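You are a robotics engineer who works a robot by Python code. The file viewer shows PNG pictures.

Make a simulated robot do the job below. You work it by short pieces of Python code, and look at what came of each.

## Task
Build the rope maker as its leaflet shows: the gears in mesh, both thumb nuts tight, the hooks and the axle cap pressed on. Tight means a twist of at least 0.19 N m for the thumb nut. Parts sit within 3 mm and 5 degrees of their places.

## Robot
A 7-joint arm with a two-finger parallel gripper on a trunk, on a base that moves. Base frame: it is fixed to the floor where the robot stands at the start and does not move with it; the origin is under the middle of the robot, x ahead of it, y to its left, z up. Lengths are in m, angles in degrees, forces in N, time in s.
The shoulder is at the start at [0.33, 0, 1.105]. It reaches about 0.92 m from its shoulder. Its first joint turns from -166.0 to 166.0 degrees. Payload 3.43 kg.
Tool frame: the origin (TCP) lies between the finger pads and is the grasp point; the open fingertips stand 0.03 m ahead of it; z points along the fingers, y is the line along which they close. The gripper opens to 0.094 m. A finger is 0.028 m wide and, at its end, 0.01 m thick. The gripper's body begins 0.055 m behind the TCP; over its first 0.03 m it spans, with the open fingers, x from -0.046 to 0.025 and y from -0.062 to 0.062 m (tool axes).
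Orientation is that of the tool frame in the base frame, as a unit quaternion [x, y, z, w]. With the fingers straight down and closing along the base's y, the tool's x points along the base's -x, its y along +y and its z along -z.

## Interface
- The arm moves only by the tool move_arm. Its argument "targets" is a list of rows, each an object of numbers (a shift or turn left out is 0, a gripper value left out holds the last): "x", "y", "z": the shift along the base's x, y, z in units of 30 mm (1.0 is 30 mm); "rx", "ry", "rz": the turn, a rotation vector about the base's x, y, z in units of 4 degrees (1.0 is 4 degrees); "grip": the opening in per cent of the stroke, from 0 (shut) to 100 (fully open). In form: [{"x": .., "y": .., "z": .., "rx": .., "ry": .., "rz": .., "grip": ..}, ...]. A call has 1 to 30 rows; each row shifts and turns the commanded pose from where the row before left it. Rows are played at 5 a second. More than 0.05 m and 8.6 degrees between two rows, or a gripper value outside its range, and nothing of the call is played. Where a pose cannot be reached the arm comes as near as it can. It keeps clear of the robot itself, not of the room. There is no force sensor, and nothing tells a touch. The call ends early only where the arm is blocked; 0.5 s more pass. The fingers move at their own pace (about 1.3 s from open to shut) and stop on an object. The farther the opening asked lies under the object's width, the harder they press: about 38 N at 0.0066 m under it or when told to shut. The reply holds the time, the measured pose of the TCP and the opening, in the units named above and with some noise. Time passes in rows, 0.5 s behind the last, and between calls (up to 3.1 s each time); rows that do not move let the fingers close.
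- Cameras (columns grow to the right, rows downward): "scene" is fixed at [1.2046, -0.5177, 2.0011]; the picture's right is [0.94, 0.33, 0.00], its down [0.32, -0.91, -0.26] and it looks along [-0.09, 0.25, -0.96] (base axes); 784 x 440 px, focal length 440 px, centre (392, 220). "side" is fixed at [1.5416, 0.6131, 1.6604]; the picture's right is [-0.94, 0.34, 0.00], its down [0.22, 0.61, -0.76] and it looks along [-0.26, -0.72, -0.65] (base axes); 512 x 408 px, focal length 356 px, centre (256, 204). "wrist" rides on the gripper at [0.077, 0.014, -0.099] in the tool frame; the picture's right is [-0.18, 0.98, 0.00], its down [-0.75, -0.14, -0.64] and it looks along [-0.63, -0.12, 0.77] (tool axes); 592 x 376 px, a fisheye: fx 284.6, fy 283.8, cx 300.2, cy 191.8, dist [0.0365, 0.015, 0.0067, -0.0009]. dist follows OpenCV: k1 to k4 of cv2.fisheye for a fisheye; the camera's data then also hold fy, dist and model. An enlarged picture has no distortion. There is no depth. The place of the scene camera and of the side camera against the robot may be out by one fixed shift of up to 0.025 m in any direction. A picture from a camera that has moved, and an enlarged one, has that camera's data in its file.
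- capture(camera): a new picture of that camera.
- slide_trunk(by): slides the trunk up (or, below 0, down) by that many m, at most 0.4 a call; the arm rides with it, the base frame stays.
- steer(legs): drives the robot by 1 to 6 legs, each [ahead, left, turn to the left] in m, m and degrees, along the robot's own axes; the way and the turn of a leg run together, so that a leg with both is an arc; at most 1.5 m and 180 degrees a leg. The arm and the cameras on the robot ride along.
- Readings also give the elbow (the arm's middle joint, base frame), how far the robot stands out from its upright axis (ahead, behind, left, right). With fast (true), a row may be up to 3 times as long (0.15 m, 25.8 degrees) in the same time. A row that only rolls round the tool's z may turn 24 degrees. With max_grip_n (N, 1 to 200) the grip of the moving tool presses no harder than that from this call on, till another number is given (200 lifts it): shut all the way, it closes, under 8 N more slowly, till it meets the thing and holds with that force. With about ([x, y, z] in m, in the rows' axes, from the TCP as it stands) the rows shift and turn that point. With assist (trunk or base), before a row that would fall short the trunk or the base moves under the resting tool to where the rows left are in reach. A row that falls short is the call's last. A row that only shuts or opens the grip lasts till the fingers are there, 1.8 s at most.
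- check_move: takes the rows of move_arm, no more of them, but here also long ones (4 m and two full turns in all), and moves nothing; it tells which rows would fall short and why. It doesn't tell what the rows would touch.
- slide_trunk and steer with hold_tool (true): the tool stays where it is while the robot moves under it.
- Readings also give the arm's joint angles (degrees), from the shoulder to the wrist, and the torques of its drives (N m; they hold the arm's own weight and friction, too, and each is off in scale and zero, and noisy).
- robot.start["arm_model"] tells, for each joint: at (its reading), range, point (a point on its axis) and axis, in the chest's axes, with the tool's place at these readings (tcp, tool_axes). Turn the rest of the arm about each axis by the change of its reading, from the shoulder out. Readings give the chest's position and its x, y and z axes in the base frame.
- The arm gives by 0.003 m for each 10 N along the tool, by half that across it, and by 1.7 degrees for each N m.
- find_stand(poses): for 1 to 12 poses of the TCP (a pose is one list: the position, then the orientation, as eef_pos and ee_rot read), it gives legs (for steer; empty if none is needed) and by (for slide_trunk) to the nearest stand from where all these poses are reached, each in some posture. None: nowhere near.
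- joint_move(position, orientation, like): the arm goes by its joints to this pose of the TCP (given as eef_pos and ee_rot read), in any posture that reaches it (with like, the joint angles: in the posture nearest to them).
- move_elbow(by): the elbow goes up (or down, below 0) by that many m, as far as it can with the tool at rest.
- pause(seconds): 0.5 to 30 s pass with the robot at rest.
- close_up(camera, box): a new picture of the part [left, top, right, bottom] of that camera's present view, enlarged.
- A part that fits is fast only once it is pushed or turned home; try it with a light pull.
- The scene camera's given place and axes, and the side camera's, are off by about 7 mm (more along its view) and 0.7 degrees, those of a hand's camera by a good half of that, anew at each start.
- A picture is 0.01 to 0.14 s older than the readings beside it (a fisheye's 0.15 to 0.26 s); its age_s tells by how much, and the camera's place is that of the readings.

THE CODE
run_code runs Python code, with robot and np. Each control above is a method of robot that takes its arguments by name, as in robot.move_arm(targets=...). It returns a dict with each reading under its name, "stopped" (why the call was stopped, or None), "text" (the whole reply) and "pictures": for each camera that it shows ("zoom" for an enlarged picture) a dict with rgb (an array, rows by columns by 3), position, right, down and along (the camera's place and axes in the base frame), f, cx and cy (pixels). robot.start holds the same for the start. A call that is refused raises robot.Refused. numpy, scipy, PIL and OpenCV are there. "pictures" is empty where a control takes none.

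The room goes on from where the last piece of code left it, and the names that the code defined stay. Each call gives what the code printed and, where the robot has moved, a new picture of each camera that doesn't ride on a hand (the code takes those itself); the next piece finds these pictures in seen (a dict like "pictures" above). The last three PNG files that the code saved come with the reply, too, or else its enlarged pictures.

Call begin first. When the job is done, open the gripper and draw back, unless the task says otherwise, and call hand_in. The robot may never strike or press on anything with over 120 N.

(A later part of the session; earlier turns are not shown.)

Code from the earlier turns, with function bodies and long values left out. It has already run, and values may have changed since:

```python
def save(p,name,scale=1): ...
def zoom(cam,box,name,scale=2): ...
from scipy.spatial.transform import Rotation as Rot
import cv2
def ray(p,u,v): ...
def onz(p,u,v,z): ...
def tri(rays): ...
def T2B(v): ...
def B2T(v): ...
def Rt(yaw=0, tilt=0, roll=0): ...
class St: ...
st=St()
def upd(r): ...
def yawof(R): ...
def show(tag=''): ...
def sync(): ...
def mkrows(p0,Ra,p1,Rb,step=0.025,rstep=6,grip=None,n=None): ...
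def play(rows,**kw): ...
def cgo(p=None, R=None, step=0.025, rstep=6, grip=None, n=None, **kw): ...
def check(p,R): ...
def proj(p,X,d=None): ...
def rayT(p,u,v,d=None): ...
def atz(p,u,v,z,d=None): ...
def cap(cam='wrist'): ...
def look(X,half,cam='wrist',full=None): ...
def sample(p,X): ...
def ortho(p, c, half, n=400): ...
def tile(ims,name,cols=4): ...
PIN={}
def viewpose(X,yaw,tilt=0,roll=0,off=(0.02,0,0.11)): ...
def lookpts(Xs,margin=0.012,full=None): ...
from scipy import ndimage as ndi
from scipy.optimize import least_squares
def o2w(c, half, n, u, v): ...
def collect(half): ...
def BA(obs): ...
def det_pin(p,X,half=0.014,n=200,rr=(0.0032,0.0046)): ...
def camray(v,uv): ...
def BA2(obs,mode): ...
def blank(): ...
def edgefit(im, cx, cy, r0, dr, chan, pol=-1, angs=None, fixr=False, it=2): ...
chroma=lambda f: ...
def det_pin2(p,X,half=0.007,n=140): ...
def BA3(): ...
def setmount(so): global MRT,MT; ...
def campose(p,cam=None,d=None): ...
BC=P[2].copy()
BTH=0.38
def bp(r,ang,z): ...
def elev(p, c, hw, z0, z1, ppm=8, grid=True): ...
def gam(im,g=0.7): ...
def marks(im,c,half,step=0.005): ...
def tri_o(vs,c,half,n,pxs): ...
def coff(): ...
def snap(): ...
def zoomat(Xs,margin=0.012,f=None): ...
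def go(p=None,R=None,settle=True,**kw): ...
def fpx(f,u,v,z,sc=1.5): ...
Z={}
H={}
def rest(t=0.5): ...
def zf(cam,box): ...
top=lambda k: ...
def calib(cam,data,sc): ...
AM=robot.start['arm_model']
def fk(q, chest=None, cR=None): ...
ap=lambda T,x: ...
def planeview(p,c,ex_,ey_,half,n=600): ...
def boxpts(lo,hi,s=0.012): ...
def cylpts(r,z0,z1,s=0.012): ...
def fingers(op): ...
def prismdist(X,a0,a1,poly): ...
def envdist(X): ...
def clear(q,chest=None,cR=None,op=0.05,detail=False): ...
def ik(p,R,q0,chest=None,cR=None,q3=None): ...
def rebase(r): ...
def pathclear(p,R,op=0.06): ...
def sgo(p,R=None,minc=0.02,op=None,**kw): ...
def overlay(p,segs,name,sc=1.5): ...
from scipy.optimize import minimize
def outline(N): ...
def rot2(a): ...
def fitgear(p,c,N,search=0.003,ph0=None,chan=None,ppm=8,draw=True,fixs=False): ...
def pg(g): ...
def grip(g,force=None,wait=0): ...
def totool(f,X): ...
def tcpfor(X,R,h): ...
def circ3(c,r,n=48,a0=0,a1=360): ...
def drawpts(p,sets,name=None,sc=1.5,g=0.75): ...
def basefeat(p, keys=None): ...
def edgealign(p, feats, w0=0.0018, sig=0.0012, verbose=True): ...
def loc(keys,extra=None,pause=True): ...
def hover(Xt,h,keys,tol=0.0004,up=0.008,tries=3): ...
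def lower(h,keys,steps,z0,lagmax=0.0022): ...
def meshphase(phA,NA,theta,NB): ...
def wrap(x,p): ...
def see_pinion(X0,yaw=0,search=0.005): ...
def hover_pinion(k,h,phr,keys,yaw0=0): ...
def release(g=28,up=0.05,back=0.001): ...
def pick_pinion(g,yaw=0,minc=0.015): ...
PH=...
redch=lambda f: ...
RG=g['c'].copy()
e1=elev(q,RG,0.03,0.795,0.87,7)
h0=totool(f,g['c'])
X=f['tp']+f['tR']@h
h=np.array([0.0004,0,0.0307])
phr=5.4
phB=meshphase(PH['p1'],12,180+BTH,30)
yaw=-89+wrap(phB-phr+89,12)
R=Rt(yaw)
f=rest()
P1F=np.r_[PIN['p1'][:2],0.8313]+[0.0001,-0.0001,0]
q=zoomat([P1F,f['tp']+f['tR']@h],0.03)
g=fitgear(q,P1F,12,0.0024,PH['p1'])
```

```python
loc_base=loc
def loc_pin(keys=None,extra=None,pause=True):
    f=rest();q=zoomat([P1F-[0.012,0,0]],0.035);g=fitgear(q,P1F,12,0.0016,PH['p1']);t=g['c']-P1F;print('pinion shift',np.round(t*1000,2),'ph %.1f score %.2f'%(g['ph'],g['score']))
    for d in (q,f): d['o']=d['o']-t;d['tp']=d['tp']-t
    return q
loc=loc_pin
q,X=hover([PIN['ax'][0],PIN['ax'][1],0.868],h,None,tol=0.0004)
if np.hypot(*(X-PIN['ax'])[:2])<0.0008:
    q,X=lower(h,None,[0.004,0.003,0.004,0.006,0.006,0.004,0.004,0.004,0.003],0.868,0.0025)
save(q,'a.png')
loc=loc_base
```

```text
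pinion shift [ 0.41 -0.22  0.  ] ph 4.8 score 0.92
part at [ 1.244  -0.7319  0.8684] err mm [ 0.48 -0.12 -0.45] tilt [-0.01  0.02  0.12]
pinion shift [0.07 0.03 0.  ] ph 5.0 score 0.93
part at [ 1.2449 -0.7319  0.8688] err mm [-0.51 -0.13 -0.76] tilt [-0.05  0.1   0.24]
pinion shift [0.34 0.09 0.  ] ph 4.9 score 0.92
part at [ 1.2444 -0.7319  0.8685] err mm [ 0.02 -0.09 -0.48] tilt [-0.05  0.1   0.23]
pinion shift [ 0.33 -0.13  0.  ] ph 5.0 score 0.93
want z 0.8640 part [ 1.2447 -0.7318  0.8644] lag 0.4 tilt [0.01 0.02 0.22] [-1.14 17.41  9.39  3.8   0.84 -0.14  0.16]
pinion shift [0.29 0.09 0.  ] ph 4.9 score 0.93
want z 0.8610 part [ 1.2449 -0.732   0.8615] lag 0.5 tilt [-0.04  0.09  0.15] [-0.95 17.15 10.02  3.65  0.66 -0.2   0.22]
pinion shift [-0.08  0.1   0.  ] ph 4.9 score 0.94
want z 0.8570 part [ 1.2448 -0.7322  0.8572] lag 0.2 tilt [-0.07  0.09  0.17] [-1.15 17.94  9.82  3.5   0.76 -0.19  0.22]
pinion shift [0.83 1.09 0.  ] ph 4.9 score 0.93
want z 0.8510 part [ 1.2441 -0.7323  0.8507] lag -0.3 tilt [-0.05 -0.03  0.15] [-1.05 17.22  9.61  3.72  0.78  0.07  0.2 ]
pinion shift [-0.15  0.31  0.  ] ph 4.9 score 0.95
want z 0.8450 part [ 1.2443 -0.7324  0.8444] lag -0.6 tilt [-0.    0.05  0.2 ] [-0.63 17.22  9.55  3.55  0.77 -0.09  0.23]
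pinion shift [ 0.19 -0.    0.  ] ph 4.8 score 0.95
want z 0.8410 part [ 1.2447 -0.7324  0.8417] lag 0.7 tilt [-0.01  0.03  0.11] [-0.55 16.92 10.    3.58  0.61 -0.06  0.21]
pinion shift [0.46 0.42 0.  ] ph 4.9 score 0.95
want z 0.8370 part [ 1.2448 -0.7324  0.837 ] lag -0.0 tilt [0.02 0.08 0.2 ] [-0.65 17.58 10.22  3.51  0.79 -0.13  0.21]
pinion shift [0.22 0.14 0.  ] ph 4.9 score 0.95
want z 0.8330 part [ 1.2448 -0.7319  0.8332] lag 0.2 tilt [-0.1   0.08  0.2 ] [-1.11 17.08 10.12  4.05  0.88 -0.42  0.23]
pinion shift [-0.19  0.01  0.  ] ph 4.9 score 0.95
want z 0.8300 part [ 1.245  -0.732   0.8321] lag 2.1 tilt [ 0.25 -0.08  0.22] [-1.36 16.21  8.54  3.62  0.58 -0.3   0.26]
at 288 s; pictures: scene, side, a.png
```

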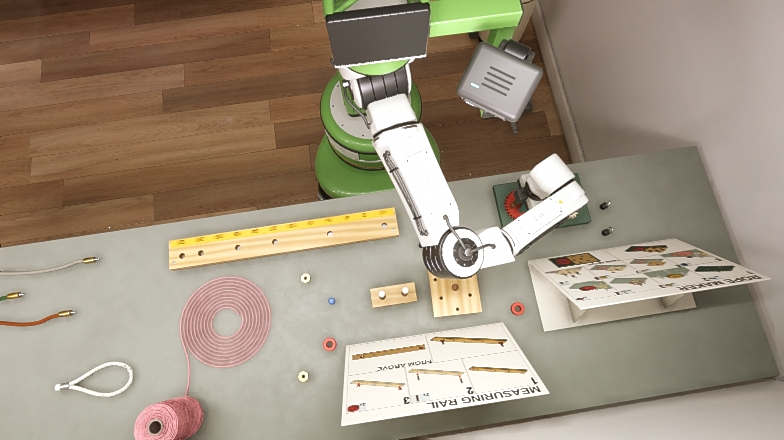

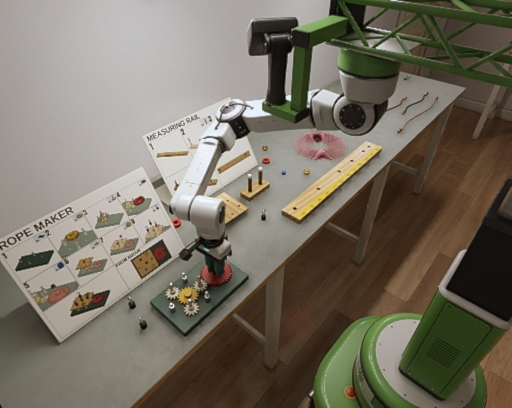

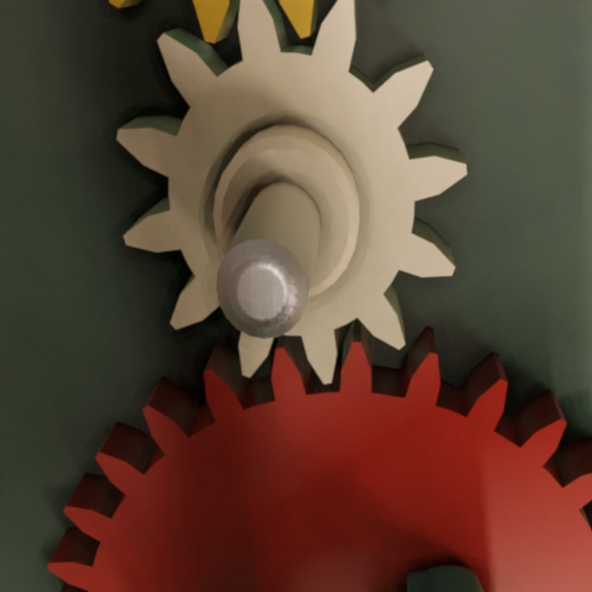

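```python
release(36,0.07)
sgo([PIN['ax'][0]+0.02,PIN['ax'][1],0.92],Rt(-10,-15),grip=60);q=loc(['sf','sb','ax'],extra=[PIN['ax']+[-0.04,0.04,-0.02]]);g=fitgear(q,np.r_[PIN['ax'][:2],0.8313],30,0.0016,None,redch,6);pg(g);print(g['c']-PIN['ax'])
f=st.full;zz=zoomat(PIN['ax']-[0,0,0.005],0.025);e1=gam(elev(zz,PIN['ax'],0.02,0.82,0.87,9));tile([q['rgb'],e1],'a.png')
CAP=np.array([0.6865,-0.915,0.812])
sgo([1.2,-0.74,0.97],Rt(0));sgo([0.9,-0.85,0.97]);sgo([CAP[0],CAP[1],0.96],grip=45);sgo([CAP[0],CAP[1]+0.0,0.885]);f=rest();Z['cap1']=zoomat(CAP,0.02);show()
sgo([CAP[0],CAP[1],0.885],Rt(-90),rstep=8);f=rest();Z['cap2']=zoomat(CAP,0.02);show()
tile([marks(ortho(Z[k],CAP,0.016,400),None,0.016) for k in ('cap1','cap2')],'b.png')
```

```text
model shift mm [-0.67 -0.1   0.54] {'sf': 0.47, 'sb': 0.53, 'ax': -0.03}
c [ 1.2454 -0.7321  0.8313] ph 5.0 sc 1.0100 score 0.84 c3 [ 1.246  -0.7311  0.8329]
[ 0.0009 -0.0001 -0.0185]
 t 302.9 p [ 0.6875 -0.9149  0.887 ] yaw -0.08 z-ax [ 0.0027 -0.0007 -1.    ] open 0.0418 q [  70.7   96.3 -128.1  102.   -91.3   51.5 -150.4] stopped None
 t 306.3 p [ 0.6873 -0.9153  0.8864] yaw -89.88 z-ax [ 0.0005  0.0019 -1.    ] open 0.0418 q [  71.4   96.3 -126.7  102.5  -91.4   52.8  -60.8] stopped None
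at 306 s; pictures: scene, side, a.png, b.png
```

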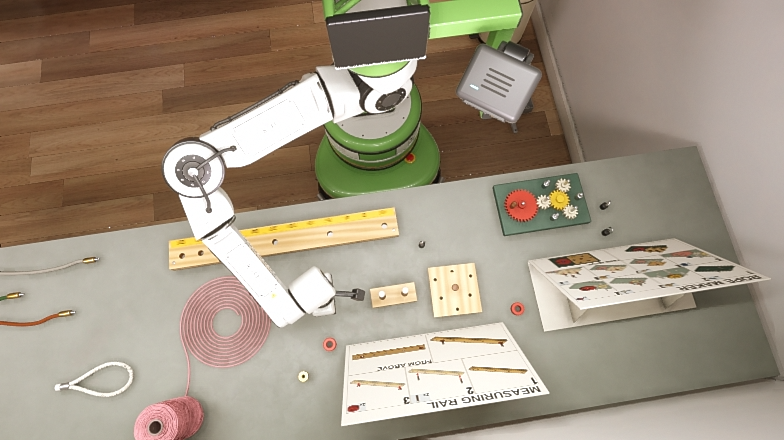

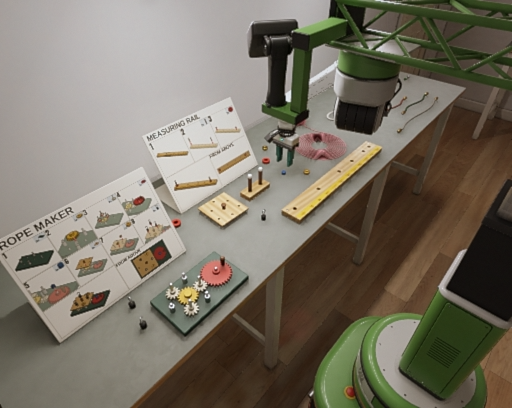

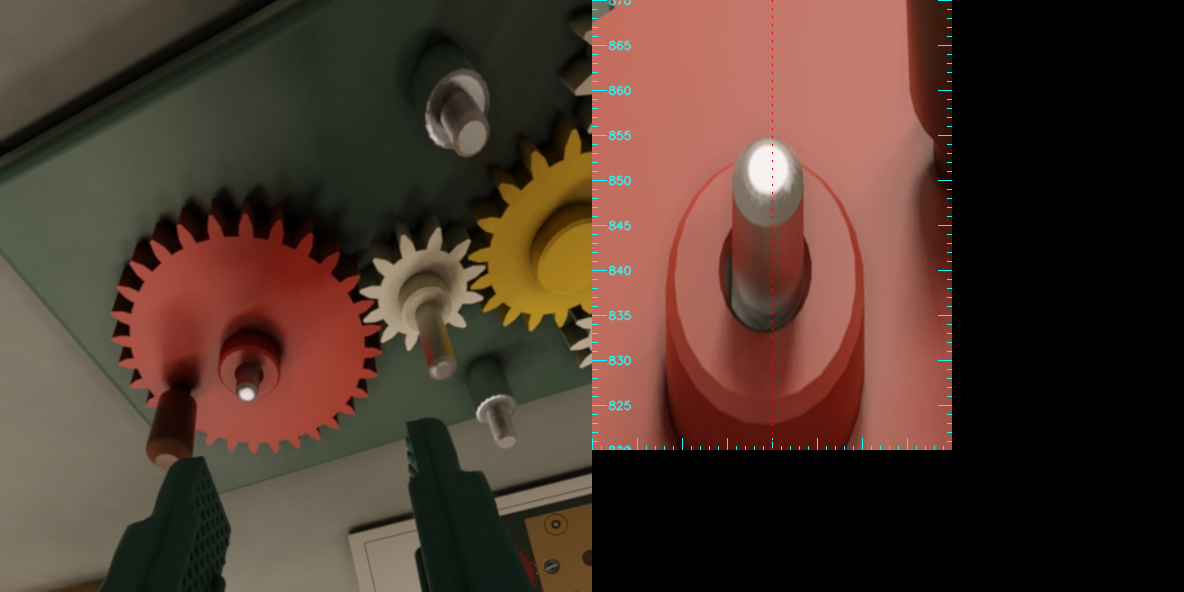

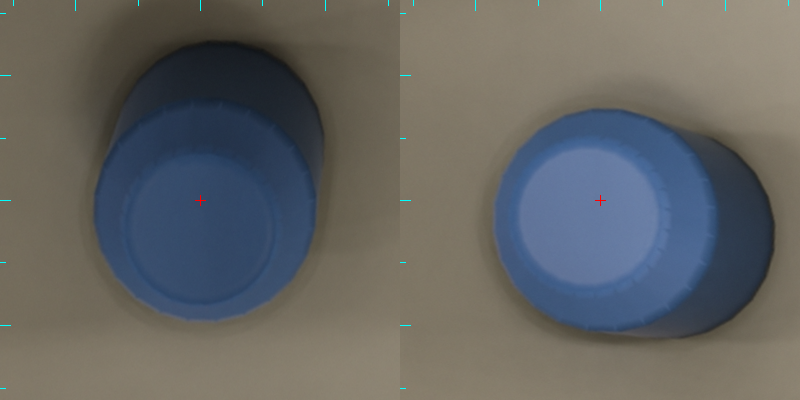

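```python
for px in ([(205,211),(206,220)],[(201,228),(188,216)],[(218,148),(268,232)]): print(tri_o([Z['cap1'],Z['cap2']],CAP,0.016,400,px))
x,_=tri_o([Z['cap1'],Z['cap2']],CAP,0.016,400,[(205,211),(206,220)]);CAP=x.copy()
def fitcircles(p,c,circs,search=0.0015,chan=None,zfree=False):
    # circs: (dz, r, a0, a1) with angles from the direction toward the camera; finds xy of the axis
    I=p['rgb'].astype(np.float32);I=np.log(I+15) if chan is None else chan(I)[...,None]
    o=campose(p)[0];az=np.degrees(np.arctan2(o[1]-c[1],o[0]-c[0]));X=[];T=[]
    for dz,r,a0,a1 in circs:
        cc=np.array(c)+[0,0,dz];Y=circ3(cc,r,max(6,int((a1-a0)/6)),az+a0,az+a1);X.append(Y);T.append(np.cross([0,0,1.],Y-cc)/r)
    X=np.concatenate(X);T=np.concatenate(T);uv=proj(p,X);tg=proj(p,X+T*1e-4)-uv;tg/=np.linalg.norm(tg,axis=1)[:,None];nr=np.c_[tg[:,1],-tg[:,0]]
    def grads(s):
        B=cv2.GaussianBlur(I,(0,0),s).reshape(I.shape);return [(cv2.Sobel(B[...,i],cv2.CV_32F,1,0)*s/8,cv2.Sobel(B[...,i],cv2.CV_32F,0,1)*s/8) for i in range(B.shape[2])]
    def cost(t,G):
        u=(proj(p,X+np.r_[t[:2],t[2] if zfree else 0]/1000)-0.5).T[::-1]
        v=np.sqrt(sum((ndi.map_coordinates(a,u,order=1)*nr[:,0]+ndi.map_coordinates(b,u,order=1)*nr[:,1])**2 for a,b in G));return -np.tanh(v/0.12).mean()
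    G1=grads(3.0);G2=grads(1.3);sr=np.arange(-search*1000,search*1000+.01,0.25)
    t=np.array(min([(cost(np.array([a,b,0]),G1),a,b) for a in sr for b in sr])[1:]+(0,))
    r=minimize(cost,t,args=(G2,),method='Nelder-Mead',options=dict(initial_simplex=np.vstack([t,t+np.eye(3)*0.15]),xatol=0.01));t=np.r_[r.x[:2],r.x[2] if zfree else 0]/1000
    return np.array(c)+t,-r.fun,X+t
capc=[(0,0.009,-180,180),(0.0035,0.0056,-180,180),(-0.011,0.009,-70,70)]
R=Rt(-45);sgo([CAP[0],CAP[1],0.885],R,rstep=8,grip=38);sgo([CAP[0],CAP[1],0.8325],R,step=0.012);f=rest();q=zoomat(CAP,0.02)
c,sc,X=fitcircles(q,CAP,capc);h0=totool(f,c);print(c,sc,h0*1000,f['tp']);drawpts(q,[(X,(255,0,0))],'a.png',1.2)
```

```text
(array([ 0.6867, -0.9164,  0.811 ]), array([0.15, 0.15]))
(array([ 0.6867, -0.9164,  0.814 ]), array([0.18, 0.18]))
(array([ 0.6866, -0.9163,  0.7998]), array([0.08, 0.08]))
[ 0.6866 -0.9159  0.811 ] 0.516493843550763 [-0.3229 -0.2558 21.3927] [ 0.687  -0.9159  0.8324]
at 310 s; pictures: scene, side, a.png
```

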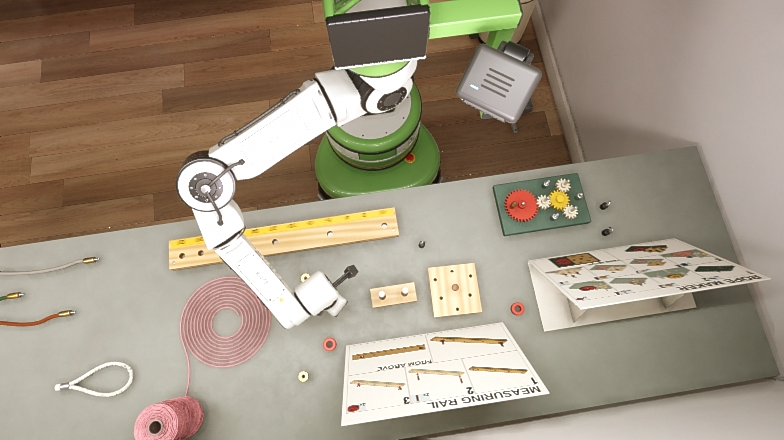

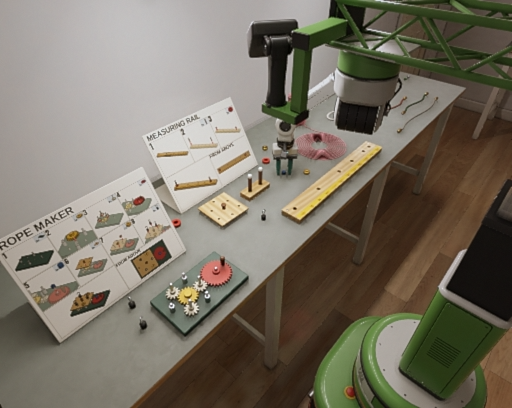

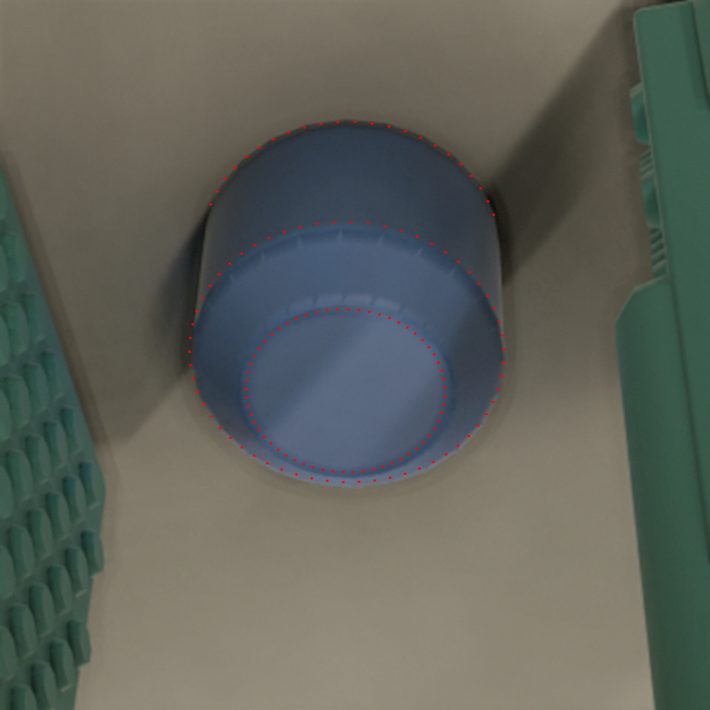

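```python
grip(0,45,2);f=rest();q=zoomat(CAP,0.02);c,sc,X=fitcircles(q,CAP,[(0,0.009,-60,60),(0.0035,0.0056,-180,180),(-0.011,0.009,-50,50)]);h1=totool(f,c);print(sc,h1*1000,st.open)
h=np.array([(h0[0]+h1[0])/2,0,(h0[2]+h1[2])/2])
cgo(st.cp+[0,0,0.03],step=0.01);sgo([CAP[0],CAP[1],0.97]);R=Rt(-85)
sgo([0.95,-0.84,0.97],Rt(-70));sgo(tcpfor([PIN['ax'][0],PIN['ax'][1],0.92],R,h),R);rest()
sgo(tcpfor([PIN['ax'][0],PIN['ax'][1],0.8665],R,h),R,step=0.012)
loc=loc_pin
q,X=hover([PIN['ax'][0],PIN['ax'][1],0.8665],h,None,tol=0.0003,tries=4)
loc=loc_base
f=st.full;q=zoomat(X-[0,0,0.012],0.025)
Xc=np.concatenate([circ3(X,0.009,20,-60,60),circ3(X+[0,0,0.0035],0.0056),circ3(X-[0,0,0.011],0.009,20,-60,60)])
drawpts(q,[(Xc,(255,0,0)),(circ3(PIN['ax']-[0,0,0.0103],0.0052),(0,255,0)),(circ3(PIN['ax']-[0,0,0.0103],0.010),(0,255,0))],'a.png',1.2)
```

```text
0.50296356025952 [-0.6032 -0.2446 21.1809] 0.0168
pinion shift [-0.54  0.29  0.  ] ph 4.8 score 0.98
part at [ 1.2453 -0.7319  0.8666] err mm [-0.88 -0.11 -0.08] tilt [ 0.15 -0.34  0.47]
pinion shift [-0.39  0.31  0.  ] ph 4.9 score 0.95
part at [ 1.2444 -0.7321  0.8672] err mm [ 0.05  0.05 -0.71] tilt [ 0.08 -0.34  0.58]
at 324 s; pictures: scene, side, a.png
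```

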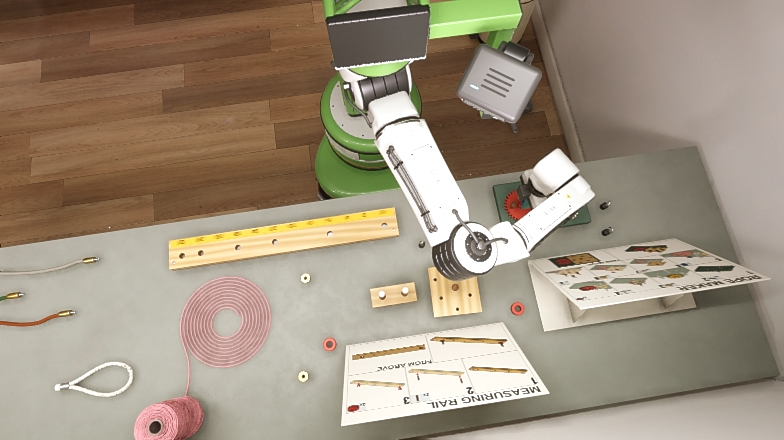

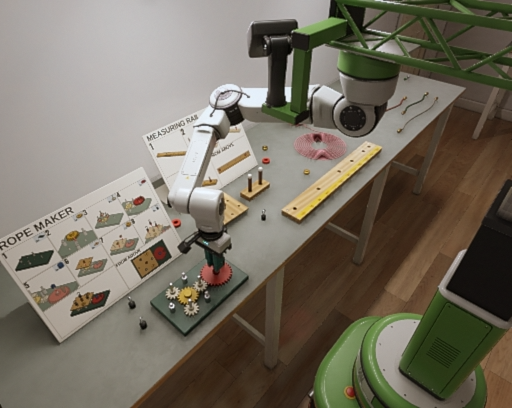

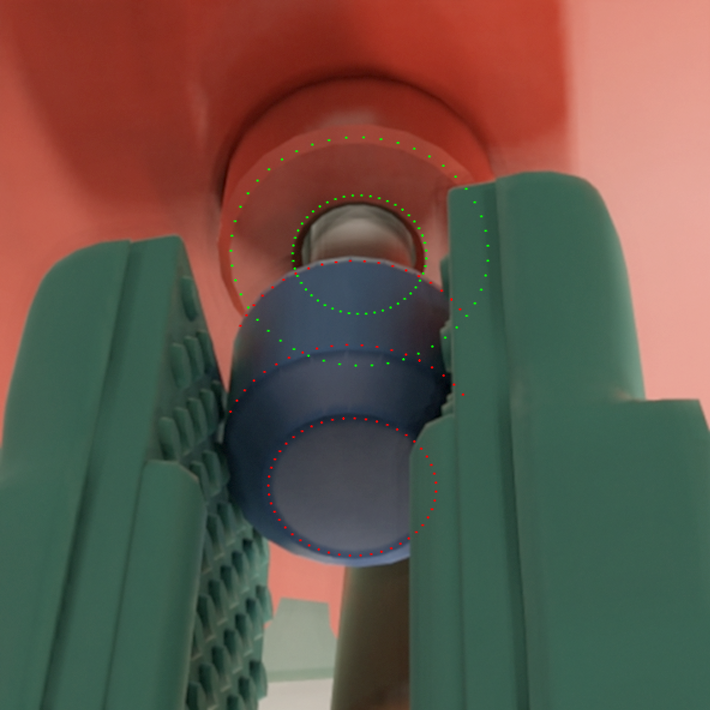

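```python
def jac():
    Ts,tp,tR=fk(st.q);J=[]
    for i in range(7):
        a=Ts[i][:3,:3]@AM['axis'][i];pt=ap(Ts[i],AM['point'][i]);J.append(np.r_[np.cross(a,tp-pt),a])
    return np.array(J).T
def tauavg(n=3):
    t=[]
    for i in range(n): upd(robot.pause(seconds=0.5));t.append(st.tau)
    return np.mean(t,0)
TS=np.array([0.3,0.45,0.3,0.3,0.1,0.1,0.04])
def force(t0,t=None):
    # wrench that the arm puts on the world (table frame)
    d=(st.tau if t is None else t)-t0;J=jac();A=J.T/TS[:,None];Pm=np.diag([1/30]*3+[1/0.3]*3)
    w=np.linalg.solve(A.T@A+Pm@Pm,A.T@(d/TS));return w
def press(h,steps,z0,fmax=35,t0=None,vis=None):
    st.contact=True;zc=z0;t0=tauavg() if t0 is None else t0
    for dz in steps:
        cgo(st.cp-[0,0,dz],step=0.002);zc-=dz;t=tauavg(2);f=snap()
        if vis: f=vis()
        X=f['tp']+f['tR']@h;w=force(t0,t)
        print('cmd z %.4f'%zc,'part',X,'lag %.1f'%((X[2]-zc)*1000),'tilt',np.round(np.degrees(Rot.from_matrix(f['tR']@st.cR.T).as_rotvec()),2),'F',np.round(w[:3],1),'M',np.round(w[3:],2),st.open)
        if -w[2]>fmax: break
    return t0,zc,X
t0,zc,X=press(h,[0.004,0.003,0.003,0.003,0.002,0.002,0.002,0.002],0.8668,fmax=15)
q=zoomat(X-[0,0,0.008],0.025);Xc=np.concatenate([circ3(X,0.009,20,-60,60),circ3(X+[0,0,0.0035],0.0056),circ3(X-[0,0,0.011],0.009,20,-60,60)])
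drawpts(q,[(Xc,(255,0,0)),(circ3(PIN['ax']-[0,0,0.0103],0.010),(0,255,0))],'a.png',1.2)
```

```text
cmd z 0.8628 part [ 1.2445 -0.7321  0.8633] lag 0.5 tilt [ 0.09 -0.24  0.56] F [-1.4 -0.1  0.8] M [ 0.   -0.24  0.03] 0.0168
cmd z 0.8598 part [ 1.2441 -0.7326  0.8599] lag 0.1 tilt [ 0.14 -0.3   0.49] F [-0.4 -0.7  0.6] M [ 0.08 -0.08  0.03] 0.0168
cmd z 0.8568 part [ 1.2443 -0.7317  0.8572] lag 0.4 tilt [ 0.19 -0.29  0.5 ] F [-1.3  0.   2.1] M [-0.02 -0.27  0.02] 0.0168
cmd z 0.8538 part [ 1.244  -0.7325  0.8542] lag 0.4 tilt [ 0.16 -0.31  0.51] F [-0.4  0.4  0.6] M [-0.07 -0.09 -0.01] 0.0168
cmd z 0.8518 part [ 1.2444 -0.7321  0.8528] lag 1.0 tilt [ 0.17 -0.27  0.53] F [ 0.2  0.1 -1.7] M [-0.09 -0.05 -0.06] 0.0168
cmd z 0.8498 part [ 1.2444 -0.7321  0.8528] lag 3.0 tilt [ 0.16 -0.23  0.53] F [ 0.4 -0.1 -5.9] M [ 0.02 -0.17 -0.02] 0.0168
cmd z 0.8478 part [ 1.2444 -0.732   0.8528] lag 5.0 tilt [ 0.26 -0.25  0.51] F [  1.8  -0.6 -12.2] M [ 0.14 -0.09  0.01] 0.0168
cmd z 0.8458 part [ 1.2448 -0.7329  0.8528] lag 7.0 tilt [ 0.1  -0.44  0.46] F [ -0.   -0.  -15.7] M [0.14 0.02 0.06] 0.0168
at 338 s; pictures: scene, side, a.png
```

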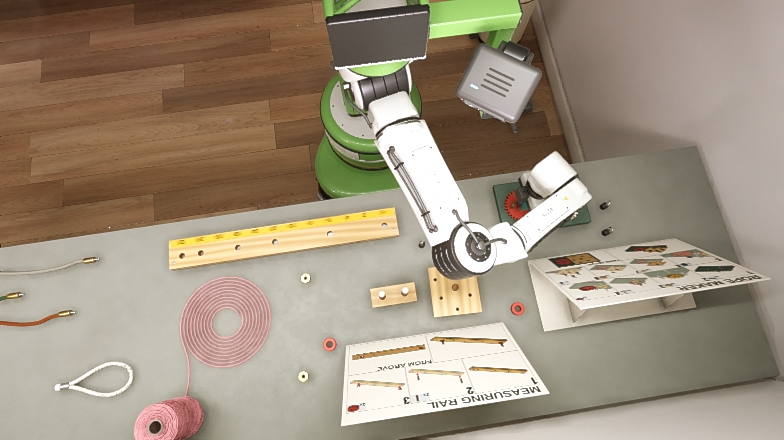

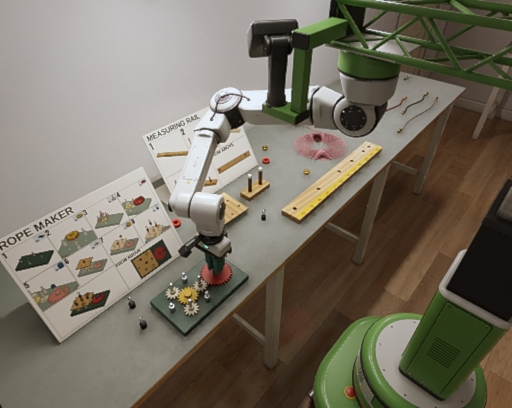

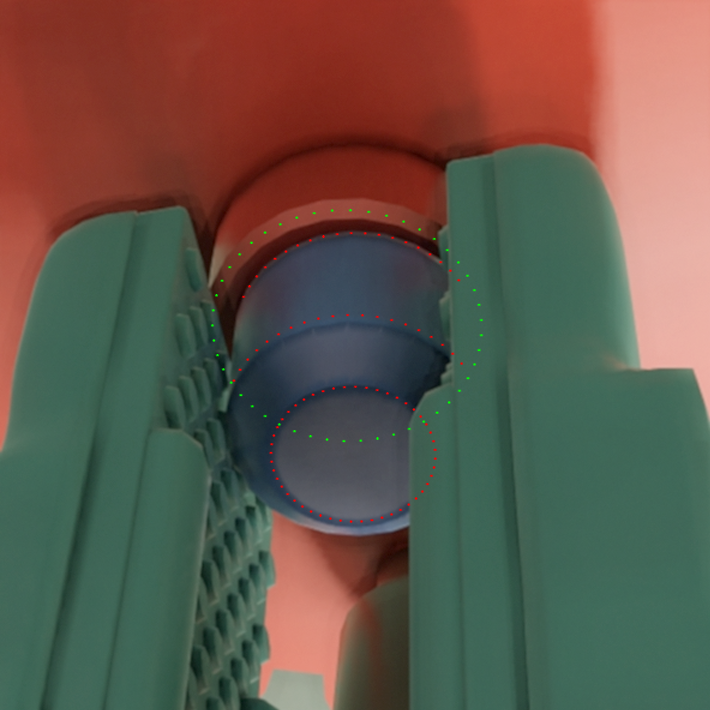

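```python
t0,zc,X=press(h,[0.002]*5,zc,fmax=38,t0=t0)
q=zoomat(X-[0,0,0.008],0.025);Xc=np.concatenate([circ3(X,0.009,20,-60,60),circ3(X+[0,0,0.0035],0.0056),circ3(X-[0,0,0.011],0.009,20,-60,60)])
drawpts(q,[(Xc,(255,0,0)),(circ3(PIN['ax']-[0,0,0.0103],0.010),(0,255,0))],'a.png',1.2)
```

```text
cmd z 0.8438 part [ 1.2453 -0.7328  0.8529] lag 9.1 tilt [ 0.18 -0.05  0.47] F [  0.7   0.8 -20.8] M [ 0.03 -0.17  0.03] 0.0168
cmd z 0.8418 part [ 1.2447 -0.7314  0.8514] lag 9.6 tilt [0.17 0.13 0.37] F [  1.5   0.7 -22.9] M [ 0.   -0.06  0.04] 0.0169
cmd z 0.8398 part [ 1.245  -0.7318  0.8501] lag 10.3 tilt [0.15 0.05 0.38] F [  1.2   0.2 -23.7] M [ 0.03 -0.15  0.04] 0.0169
cmd z 0.8378 part [ 1.2451 -0.7317  0.8502] lag 12.4 tilt [0.13 0.08 0.37] F [  2.2   0.4 -30.2] M [ 0.16 -0.22  0.07] 0.0169
cmd z 0.8358 part [ 1.2452 -0.7317  0.8501] lag 14.3 tilt [0.06 0.1  0.38] F [  3.8   2.6 -35.8] M [ 0.2  -0.26  0.04] 0.0169
at 346 s; pictures: scene, side, a.png
```

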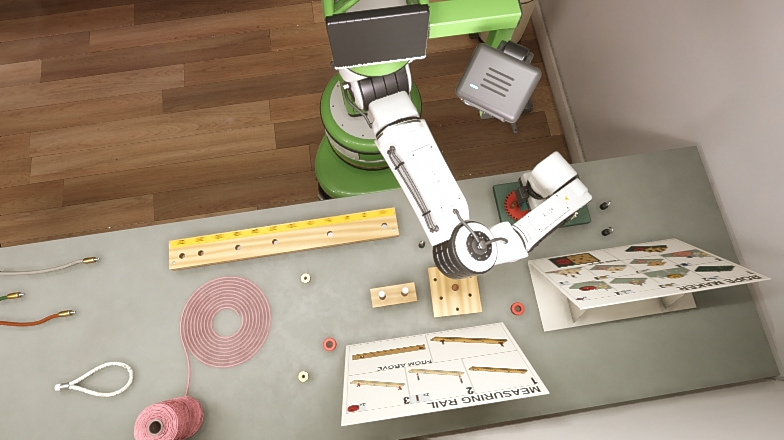

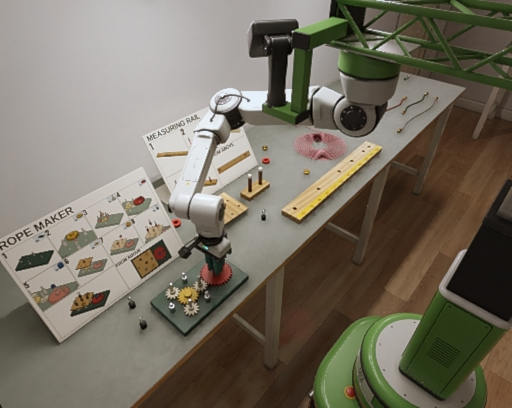

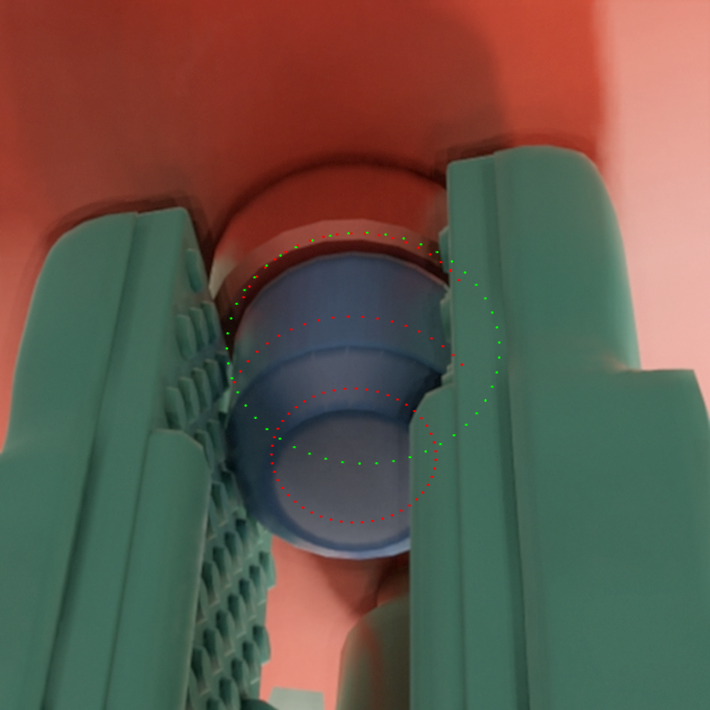

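```python
cgo(st.cp+[0,0,0.013],step=0.003);zc+=0.013
t0,zc,X=press(h,[-0.0015,-0.0015,-0.0015],zc,t0=t0)
q=zoomat(X-[0,0,0.008],0.025);Xc=np.concatenate([circ3(X,0.009,20,-60,60),circ3(X+[0,0,0.0035],0.0056),circ3(X-[0,0,0.011],0.009,20,-60,60)])
drawpts(q,[(Xc,(255,0,0)),(circ3(PIN['ax']-[0,0,0.0103],0.010),(0,255,0))],'a.png',1.0)
```

```text
cmd z 0.8503 part [ 1.2446 -0.7321  0.8503] lag 0.0 tilt [0.15 0.12 0.41] F [ 0.2 -1.2  0.6] M [ 0.06 -0.1   0.03] 0.0169
cmd z 0.8518 part [ 1.2446 -0.7321  0.8503] lag -1.5 tilt [0.16 0.1  0.42] F [-0.7 -1.1  6.3] M [-0.01 -0.2   0.05] 0.0169
cmd z 0.8533 part [ 1.2446 -0.7321  0.8503] lag -3.0 tilt [0.14 0.14 0.41] F [-0.3 -0.8  8.8] M [-0.03 -0.14 -0.01] 0.0169
at 351 s; pictures: scene, side, a.png
```

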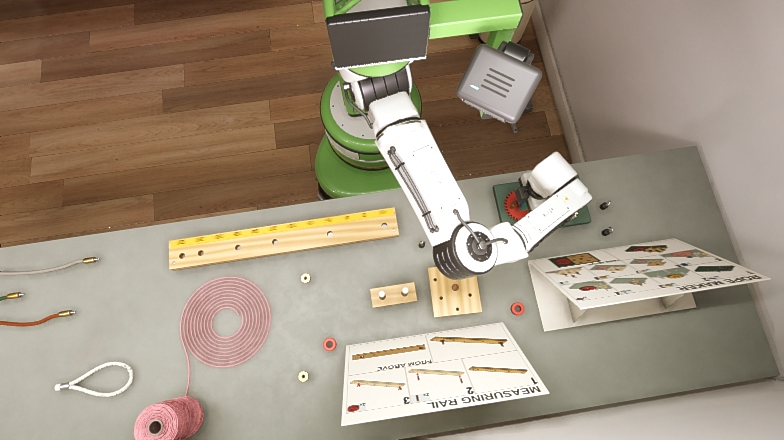

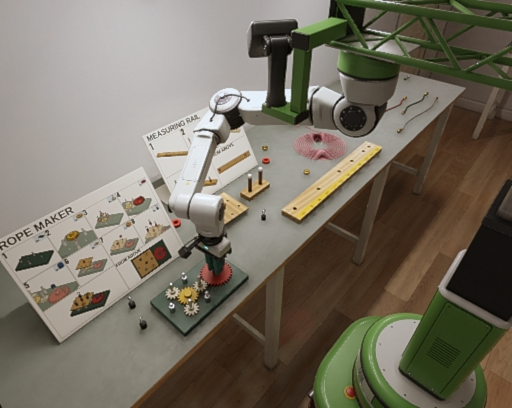

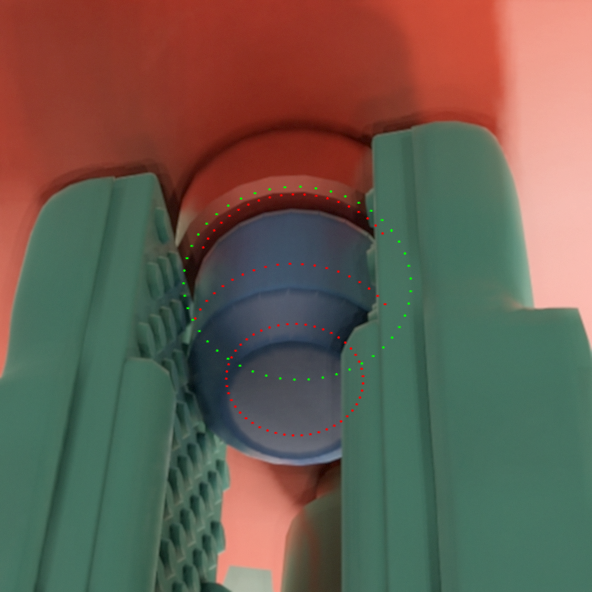

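```python
cgo(st.cp-[0,0,0.003]);release(34,0.022,0.0)
f=rest();qa=zoomat([PIN['ax'][0],PIN['ax'][1],0.848],0.025)
grip(0,20,2)
tip=np.array([0,0,0.03]);sgo([PIN['ax'][0],PIN['ax'][1],0.889],step=0.004)
t0,zc,X=press(tip,[0.003,0.003,0.003,0.003,0.003,0.003,0.002],0.859,fmax=40)
cgo(st.cp+[0,0,0.8595-zc],step=0.004);st.contact=False
sgo([PIN['ax'][0],PIN['ax'][1],0.894],grip=36);grip(36);f=rest();qb=zoomat([PIN['ax'][0],PIN['ax'][1],0.848],0.025)
tile([gam(elev(x,PIN['ax'],0.016,0.815,0.87,10)) for x in (qa,qb)],'a.png')
```

```text
cmd z 0.8560 part [ 1.2453 -0.7311  0.8566] lag 0.6 tilt [0.31 0.02 0.45] F [-2.  -0.2 -2.4] M [-0.03 -0.05  0.05] 0.0
cmd z 0.8530 part [ 1.245  -0.7313  0.8565] lag 3.5 tilt [0.27 0.08 0.43] F [ 1.   1.  -8.9] M [-0.11  0.29  0.07] 0.0
cmd z 0.8500 part [ 1.2457 -0.7312  0.8563] lag 6.3 tilt [0.31 0.15 0.49] F [  2.9   0.7 -16.3] M [-0.01  0.11 -0.01] 0.0
cmd z 0.8470 part [ 1.2458 -0.7312  0.8563] lag 9.3 tilt [0.3  0.03 0.47] F [  2.    0.8 -23.7] M [0.06 0.15 0.02] 0.0
cmd z 0.8440 part [ 1.2473 -0.7321  0.8574] lag 13.4 tilt [0.14 0.17 0.39] F [  2.    1.3 -30.4] M [ 0.02 -0.01  0.02] 0.0
cmd z 0.8410 part [ 1.2475 -0.7318  0.8573] lag 16.3 tilt [0.13 0.26 0.42] F [  3.3   1.4 -38.9] M [ 0.12 -0.06  0.02] 0.0
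cmd z 0.8390 part [ 1.2467 -0.7317  0.8567] lag 17.7 tilt [0.11 0.29 0.46] F [  5.3   1.7 -44.1] M [ 0.13  0.16 -0.01] 0.0
at 373 s; pictures: scene, side, a.png
```

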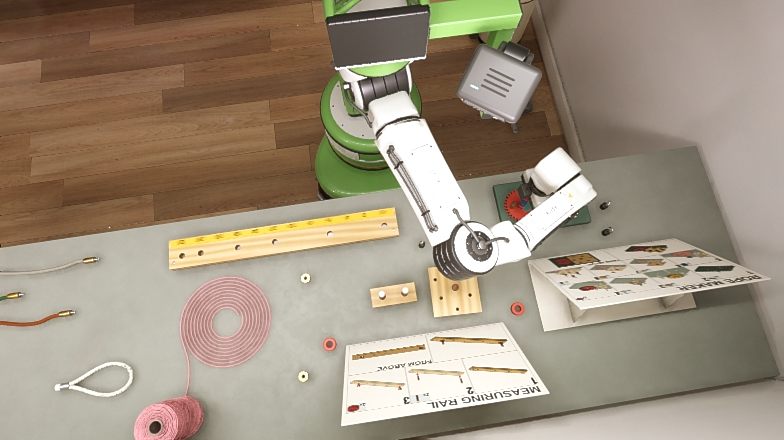

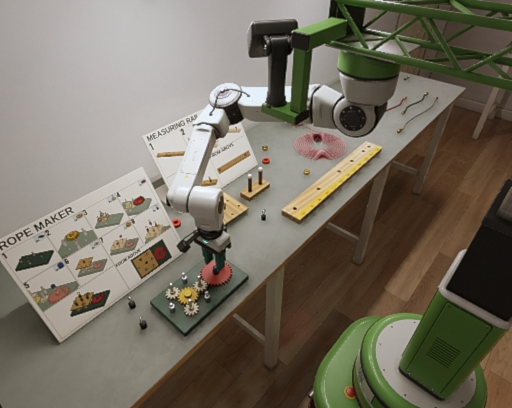

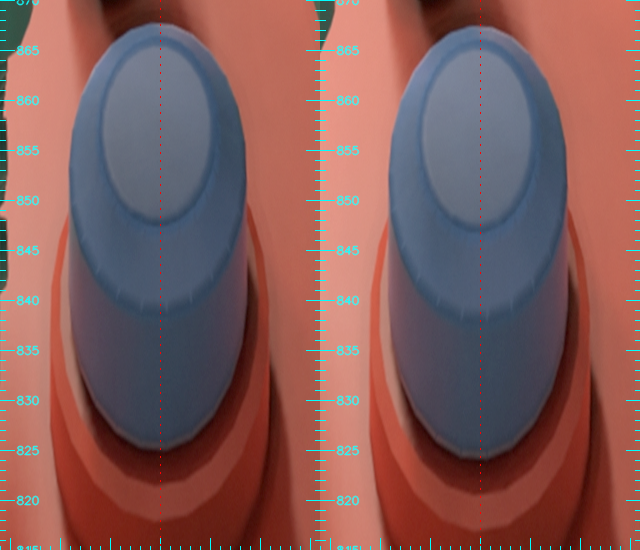

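```python
sgo([PIN['ax'][0],PIN['ax'][1],0.97],grip=45)
PC=(H['p1']+H['pA']+H['pB'])/3;print(PC)
R=Rt(-92);sgo([1.05,-0.82,0.97],R);sgo([PC[0],PC[1],0.96]);sgo([PC[0],PC[1],0.90]);f=rest();show();print(clear(st.q,op=st.open,detail=True))
HOL={'p1':(0.045,0),'sA':(0.056,60),'pA':(0.045,120),'sr':(0.056,180),'pB':(0.045,240),'sB':(0.056,300)}
def holes3(c,th,tilt=(0,0)):
    Rm=Rot.from_rotvec(np.radians([tilt[0],tilt[1],0])).as_matrix()
    return {k:np.array(c)+Rm@np.array([r*np.cos(np.radians(th+a)),r*np.sin(np.radians(th+a)),0]) for k,(r,a) in HOL.items()}
def fitplate(p,c,th,free_tilt=False,zfix=False):
    obs_=[];ims=[];o=campose(p)[0]
    for k,X in holes3(c,th).items():
        half=0.009;n=144;s_=2*half/n;im=ortho(p,X,half,n)
        if (im.sum(2)==0).mean()>0.02: continue
        rr,gg=im[...,0].astype(float),im[...,1].astype(float);ring=np.hypot(*(np.mgrid[:n,:n]-n/2))*s_>0.007
        if ((rr>gg*1.08)[ring]).mean()<0.75: continue
        cx,cy,r,e,px,py=edgefit(im,n/2,n/2,0.0048/s_,16,lambda f:np.log(f[...,0]+30),pol=1,it=3)
        ok=0.0044<r*s_<0.0053 and e*s_<0.00007
        im=im.copy();cv2.circle(im,(int(cx*16),int(cy*16)),int(r*16),(255,0,0) if ok else (0,0,255),1,cv2.LINE_AA,4);ims.append(im)
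        if ok: Y=o2w(X,half,n,cx,cy);obs_.append((k,(Y-o)/np.linalg.norm(Y-o),r*s_))
    def res(x):
        Hh=holes3([x[0],x[1],c[2] if zfix else x[2]],x[3],x[4:6]);return np.r_[np.concatenate([np.cross(Hh[k]-o,d)/0.00005 for k,d,_ in obs_]),x[4:6]/(3 if free_tilt else 0.01),(x[2]-c[2])/0.005]
    s=least_squares(res,np.r_[c,th,0,0],x_scale=[1e-3]*3+[1]*3)
    print('plate',s.x[:3],'th %.2f'%s.x[3],'tilt',np.round(s.x[4:6],2),[k for k,_,_ in obs_],'r %.2f'%(1000*np.mean([r for _,_,r in obs_])),'res %.3f'%(np.abs(s.fun[:-3]).max()*0.05))
    return s.x,ims
q=zoomat(list(holes3(PC,87.6).values()),0.012);x,ims=fitplate(q,PC,87.6);fitplate(q,PC,87.6,True);PC=x[:3].copy();PTH=x[3]
tile(ims,'a.png',6);zz=zoomat(PC+[0,0,0.01],0.025);tile([gam(elev(zz,PC,0.02,0.80,0.86,8))],'b.png')
```

```text
[ 1.0182 -0.9302  0.818 ]
 t 379.8 p [ 1.0194 -0.9288  0.9013] yaw -91.99 z-ax [ 0.0005  0.0019 -1.    ] open 0.042 q [  28.9   89.8 -116.8  105.1  -97.6   64.2  -10.2] stopped None
{'hand-L2': 0.094, 'hand-L1': 0.102, 'fore-L2': 0.137, 'elb-L2': 0.187}
plate [ 1.0177 -0.9306  0.8171] th 87.74 tilt [-0. -0.] ['p1', 'sA', 'sr', 'pB', 'sB'] r 4.72 res 0.042
plate [ 1.0177 -0.9306  0.8172] th 87.74 tilt [ 0.01 -0.14] ['p1', 'sA', 'sr', 'pB', 'sB'] r 4.72 res 0.021
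at 380 s; pictures: scene, side, a.png, b.png
```

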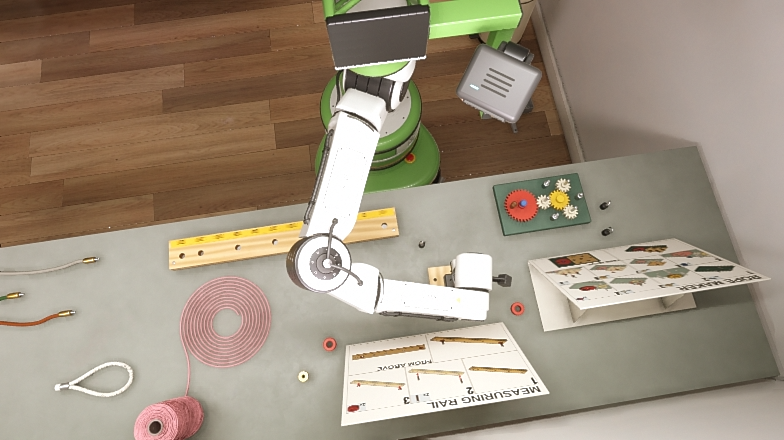

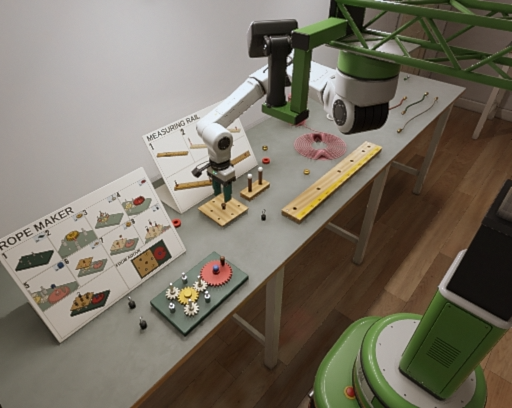

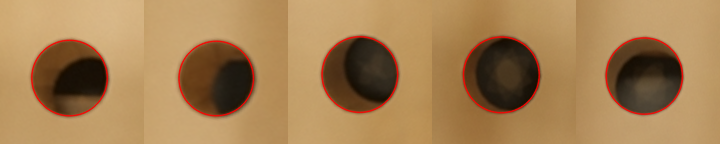

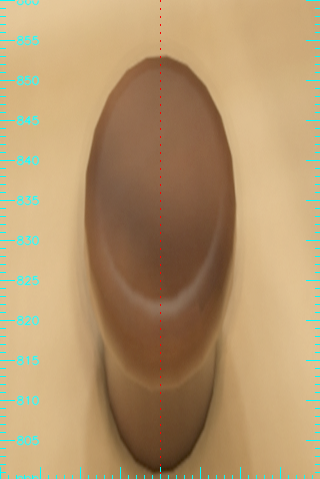

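```python
R=Rt(PTH-180);sgo([PC[0],PC[1],0.8535],R,step=0.012,grip=38);f=rest()
q=zoomat(list(holes3(PC,PTH).values()),0.012);x,ims=fitplate(q,PC,PTH);print(totool(f,x[:3])*1000)
grip(0,45,2);f=rest();q=zoomat(list(holes3(PC,PTH).values()),0.012);x,ims=fitplate(q,PC,PTH);h=totool(f,x[:3]);print(h*1000,st.open,x[3]-yawof(f['tR']))
cgo(st.cp+[0,0,0.008],step=0.003);cgo(st.cp+[0,0,0.04],step=0.01);f=rest();X=f['tp']+f['tR']@h
q=zoomat(list(holes3(X,PTH).values()),0.012);x,ims=fitplate(q,X,PTH);print(totool(f,x[:3])*1000,x[3]-yawof(f['tR']));x2,ims=fitplate(q,X,PTH,True);print(totool(f,x2[:3])*1000,np.degrees(Rot.from_matrix(f['tR']@st.cR.T).as_rotvec()))
save(q,'a.png')
```

```text
plate [ 1.0181 -0.9309  0.8174] th 87.79 tilt [-0. -0.] ['p1', 'sr', 'pB', 'sB'] r 4.77 res 0.037
[-0.2128  0.6939 35.9106]
plate [ 1.0178 -0.9305  0.8168] th 87.74 tilt [-0. -0.] ['p1', 'sr', 'sB'] r 4.73 res 0.041
[-0.1751  0.0586 36.7035] 0.017 179.68532959591226
plate [ 1.0175 -0.9306  0.8651] th 87.76 tilt [-0. -0.] ['p1', 'sr', 'sB'] r 4.78 res 0.065
[-0.1951  0.0465 36.8396] 179.7098115283724
plate [ 1.0175 -0.9306  0.8651] th 87.82 tilt [-0.21 -0.12] ['p1', 'sr', 'sB'] r 4.78 res 0.000
[-0.1904  0.0232 36.8669] [ 0.2372 -0.0965  0.3039]
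at 386 s; pictures: scene, side, a.png
```

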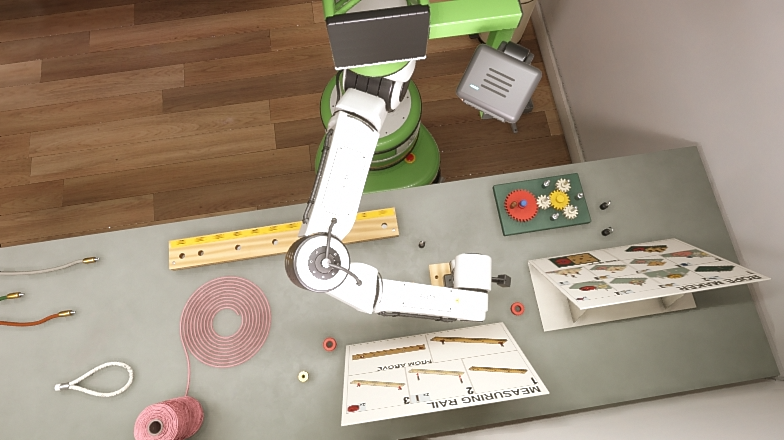

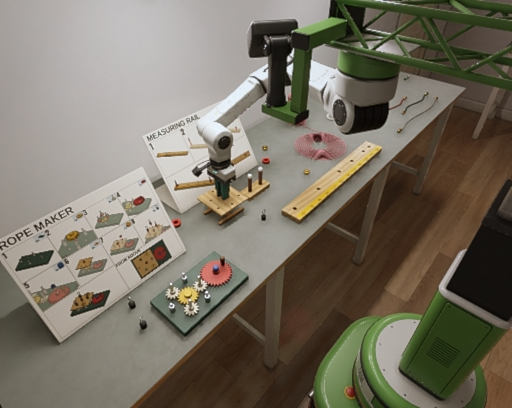

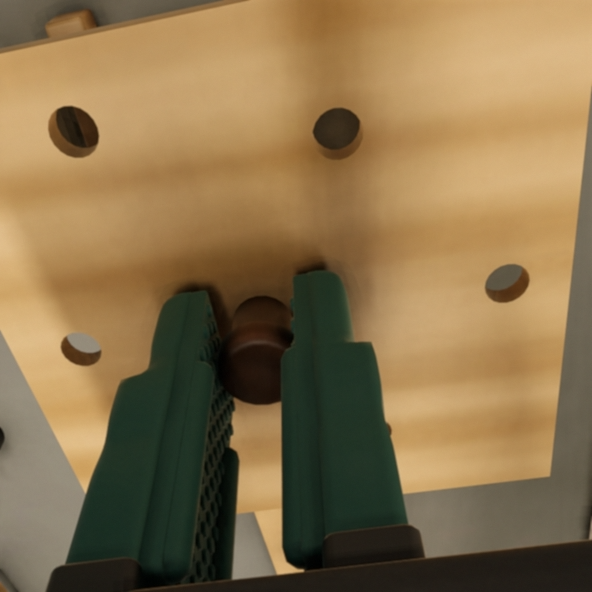

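```python
h=np.array([-0.0002,0.00005,0.0368]);threl=179.7;R=Rt(180+BTH-threl)
sgo([PC[0],PC[1],0.97]);sgo([1.10,-0.80,0.97],Rt(-60));sgo([1.27,-0.735,0.97],R);rest()
sgo(tcpfor([BC[0],BC[1],0.915],R,h),R);rest()
sgo(tcpfor([BC[0],BC[1],0.882],R,h),R,step=0.01);f=rest();show();save(f,'a.png',1.5)
X=f['tp']+f['tR']@h;q=zoomat(list(holes3(X,180+BTH).values()),0.012);x,ims=fitplate(q,X,180+BTH,True);print(totool(f,x[:3])*1000,x[3]-yawof(f['tR']),(x[:3]-BC)*1000)
SPZ=0.8715
q2=zoomat(np.r_[PIN['p2'][:2],0.877],0.014);q3=zoomat(np.r_[PIN['sf'][:2],0.87],0.018)
tile([drawpts(q2,[(circ3(np.r_[PIN['p2'][:2],SPZ],0.0025),(255,0,0)),(circ3(np.r_[PIN['p2'][:2],SPZ-0.0015],0.004),(255,0,0))],None,0.9),drawpts(q3,[(circ3(PIN['sf'],0.0033),(255,0,0))],None,0.9)],'b.png')
```

```text
t 395.3 p [ 1.3527 -0.7315  0.9188] yaw 1.10 z-ax [ 0.  0. -1.] open 0.017 q [ -26.6   86.2 -109.1   83.8  -91.9   70.7  -69.8] stopped None
plate [ 1.3525 -0.7315  0.8818] th 180.88 tilt [ 0.07 -0.37] ['p1', 'sr', 'pB', 'sB'] r 4.74 res 0.016
[-0.1782  0.0244 36.8261] 179.71897291780743 [ 0.0189 -0.1972 52.0215]
at 395 s; pictures: scene, side, a.png, b.png
```

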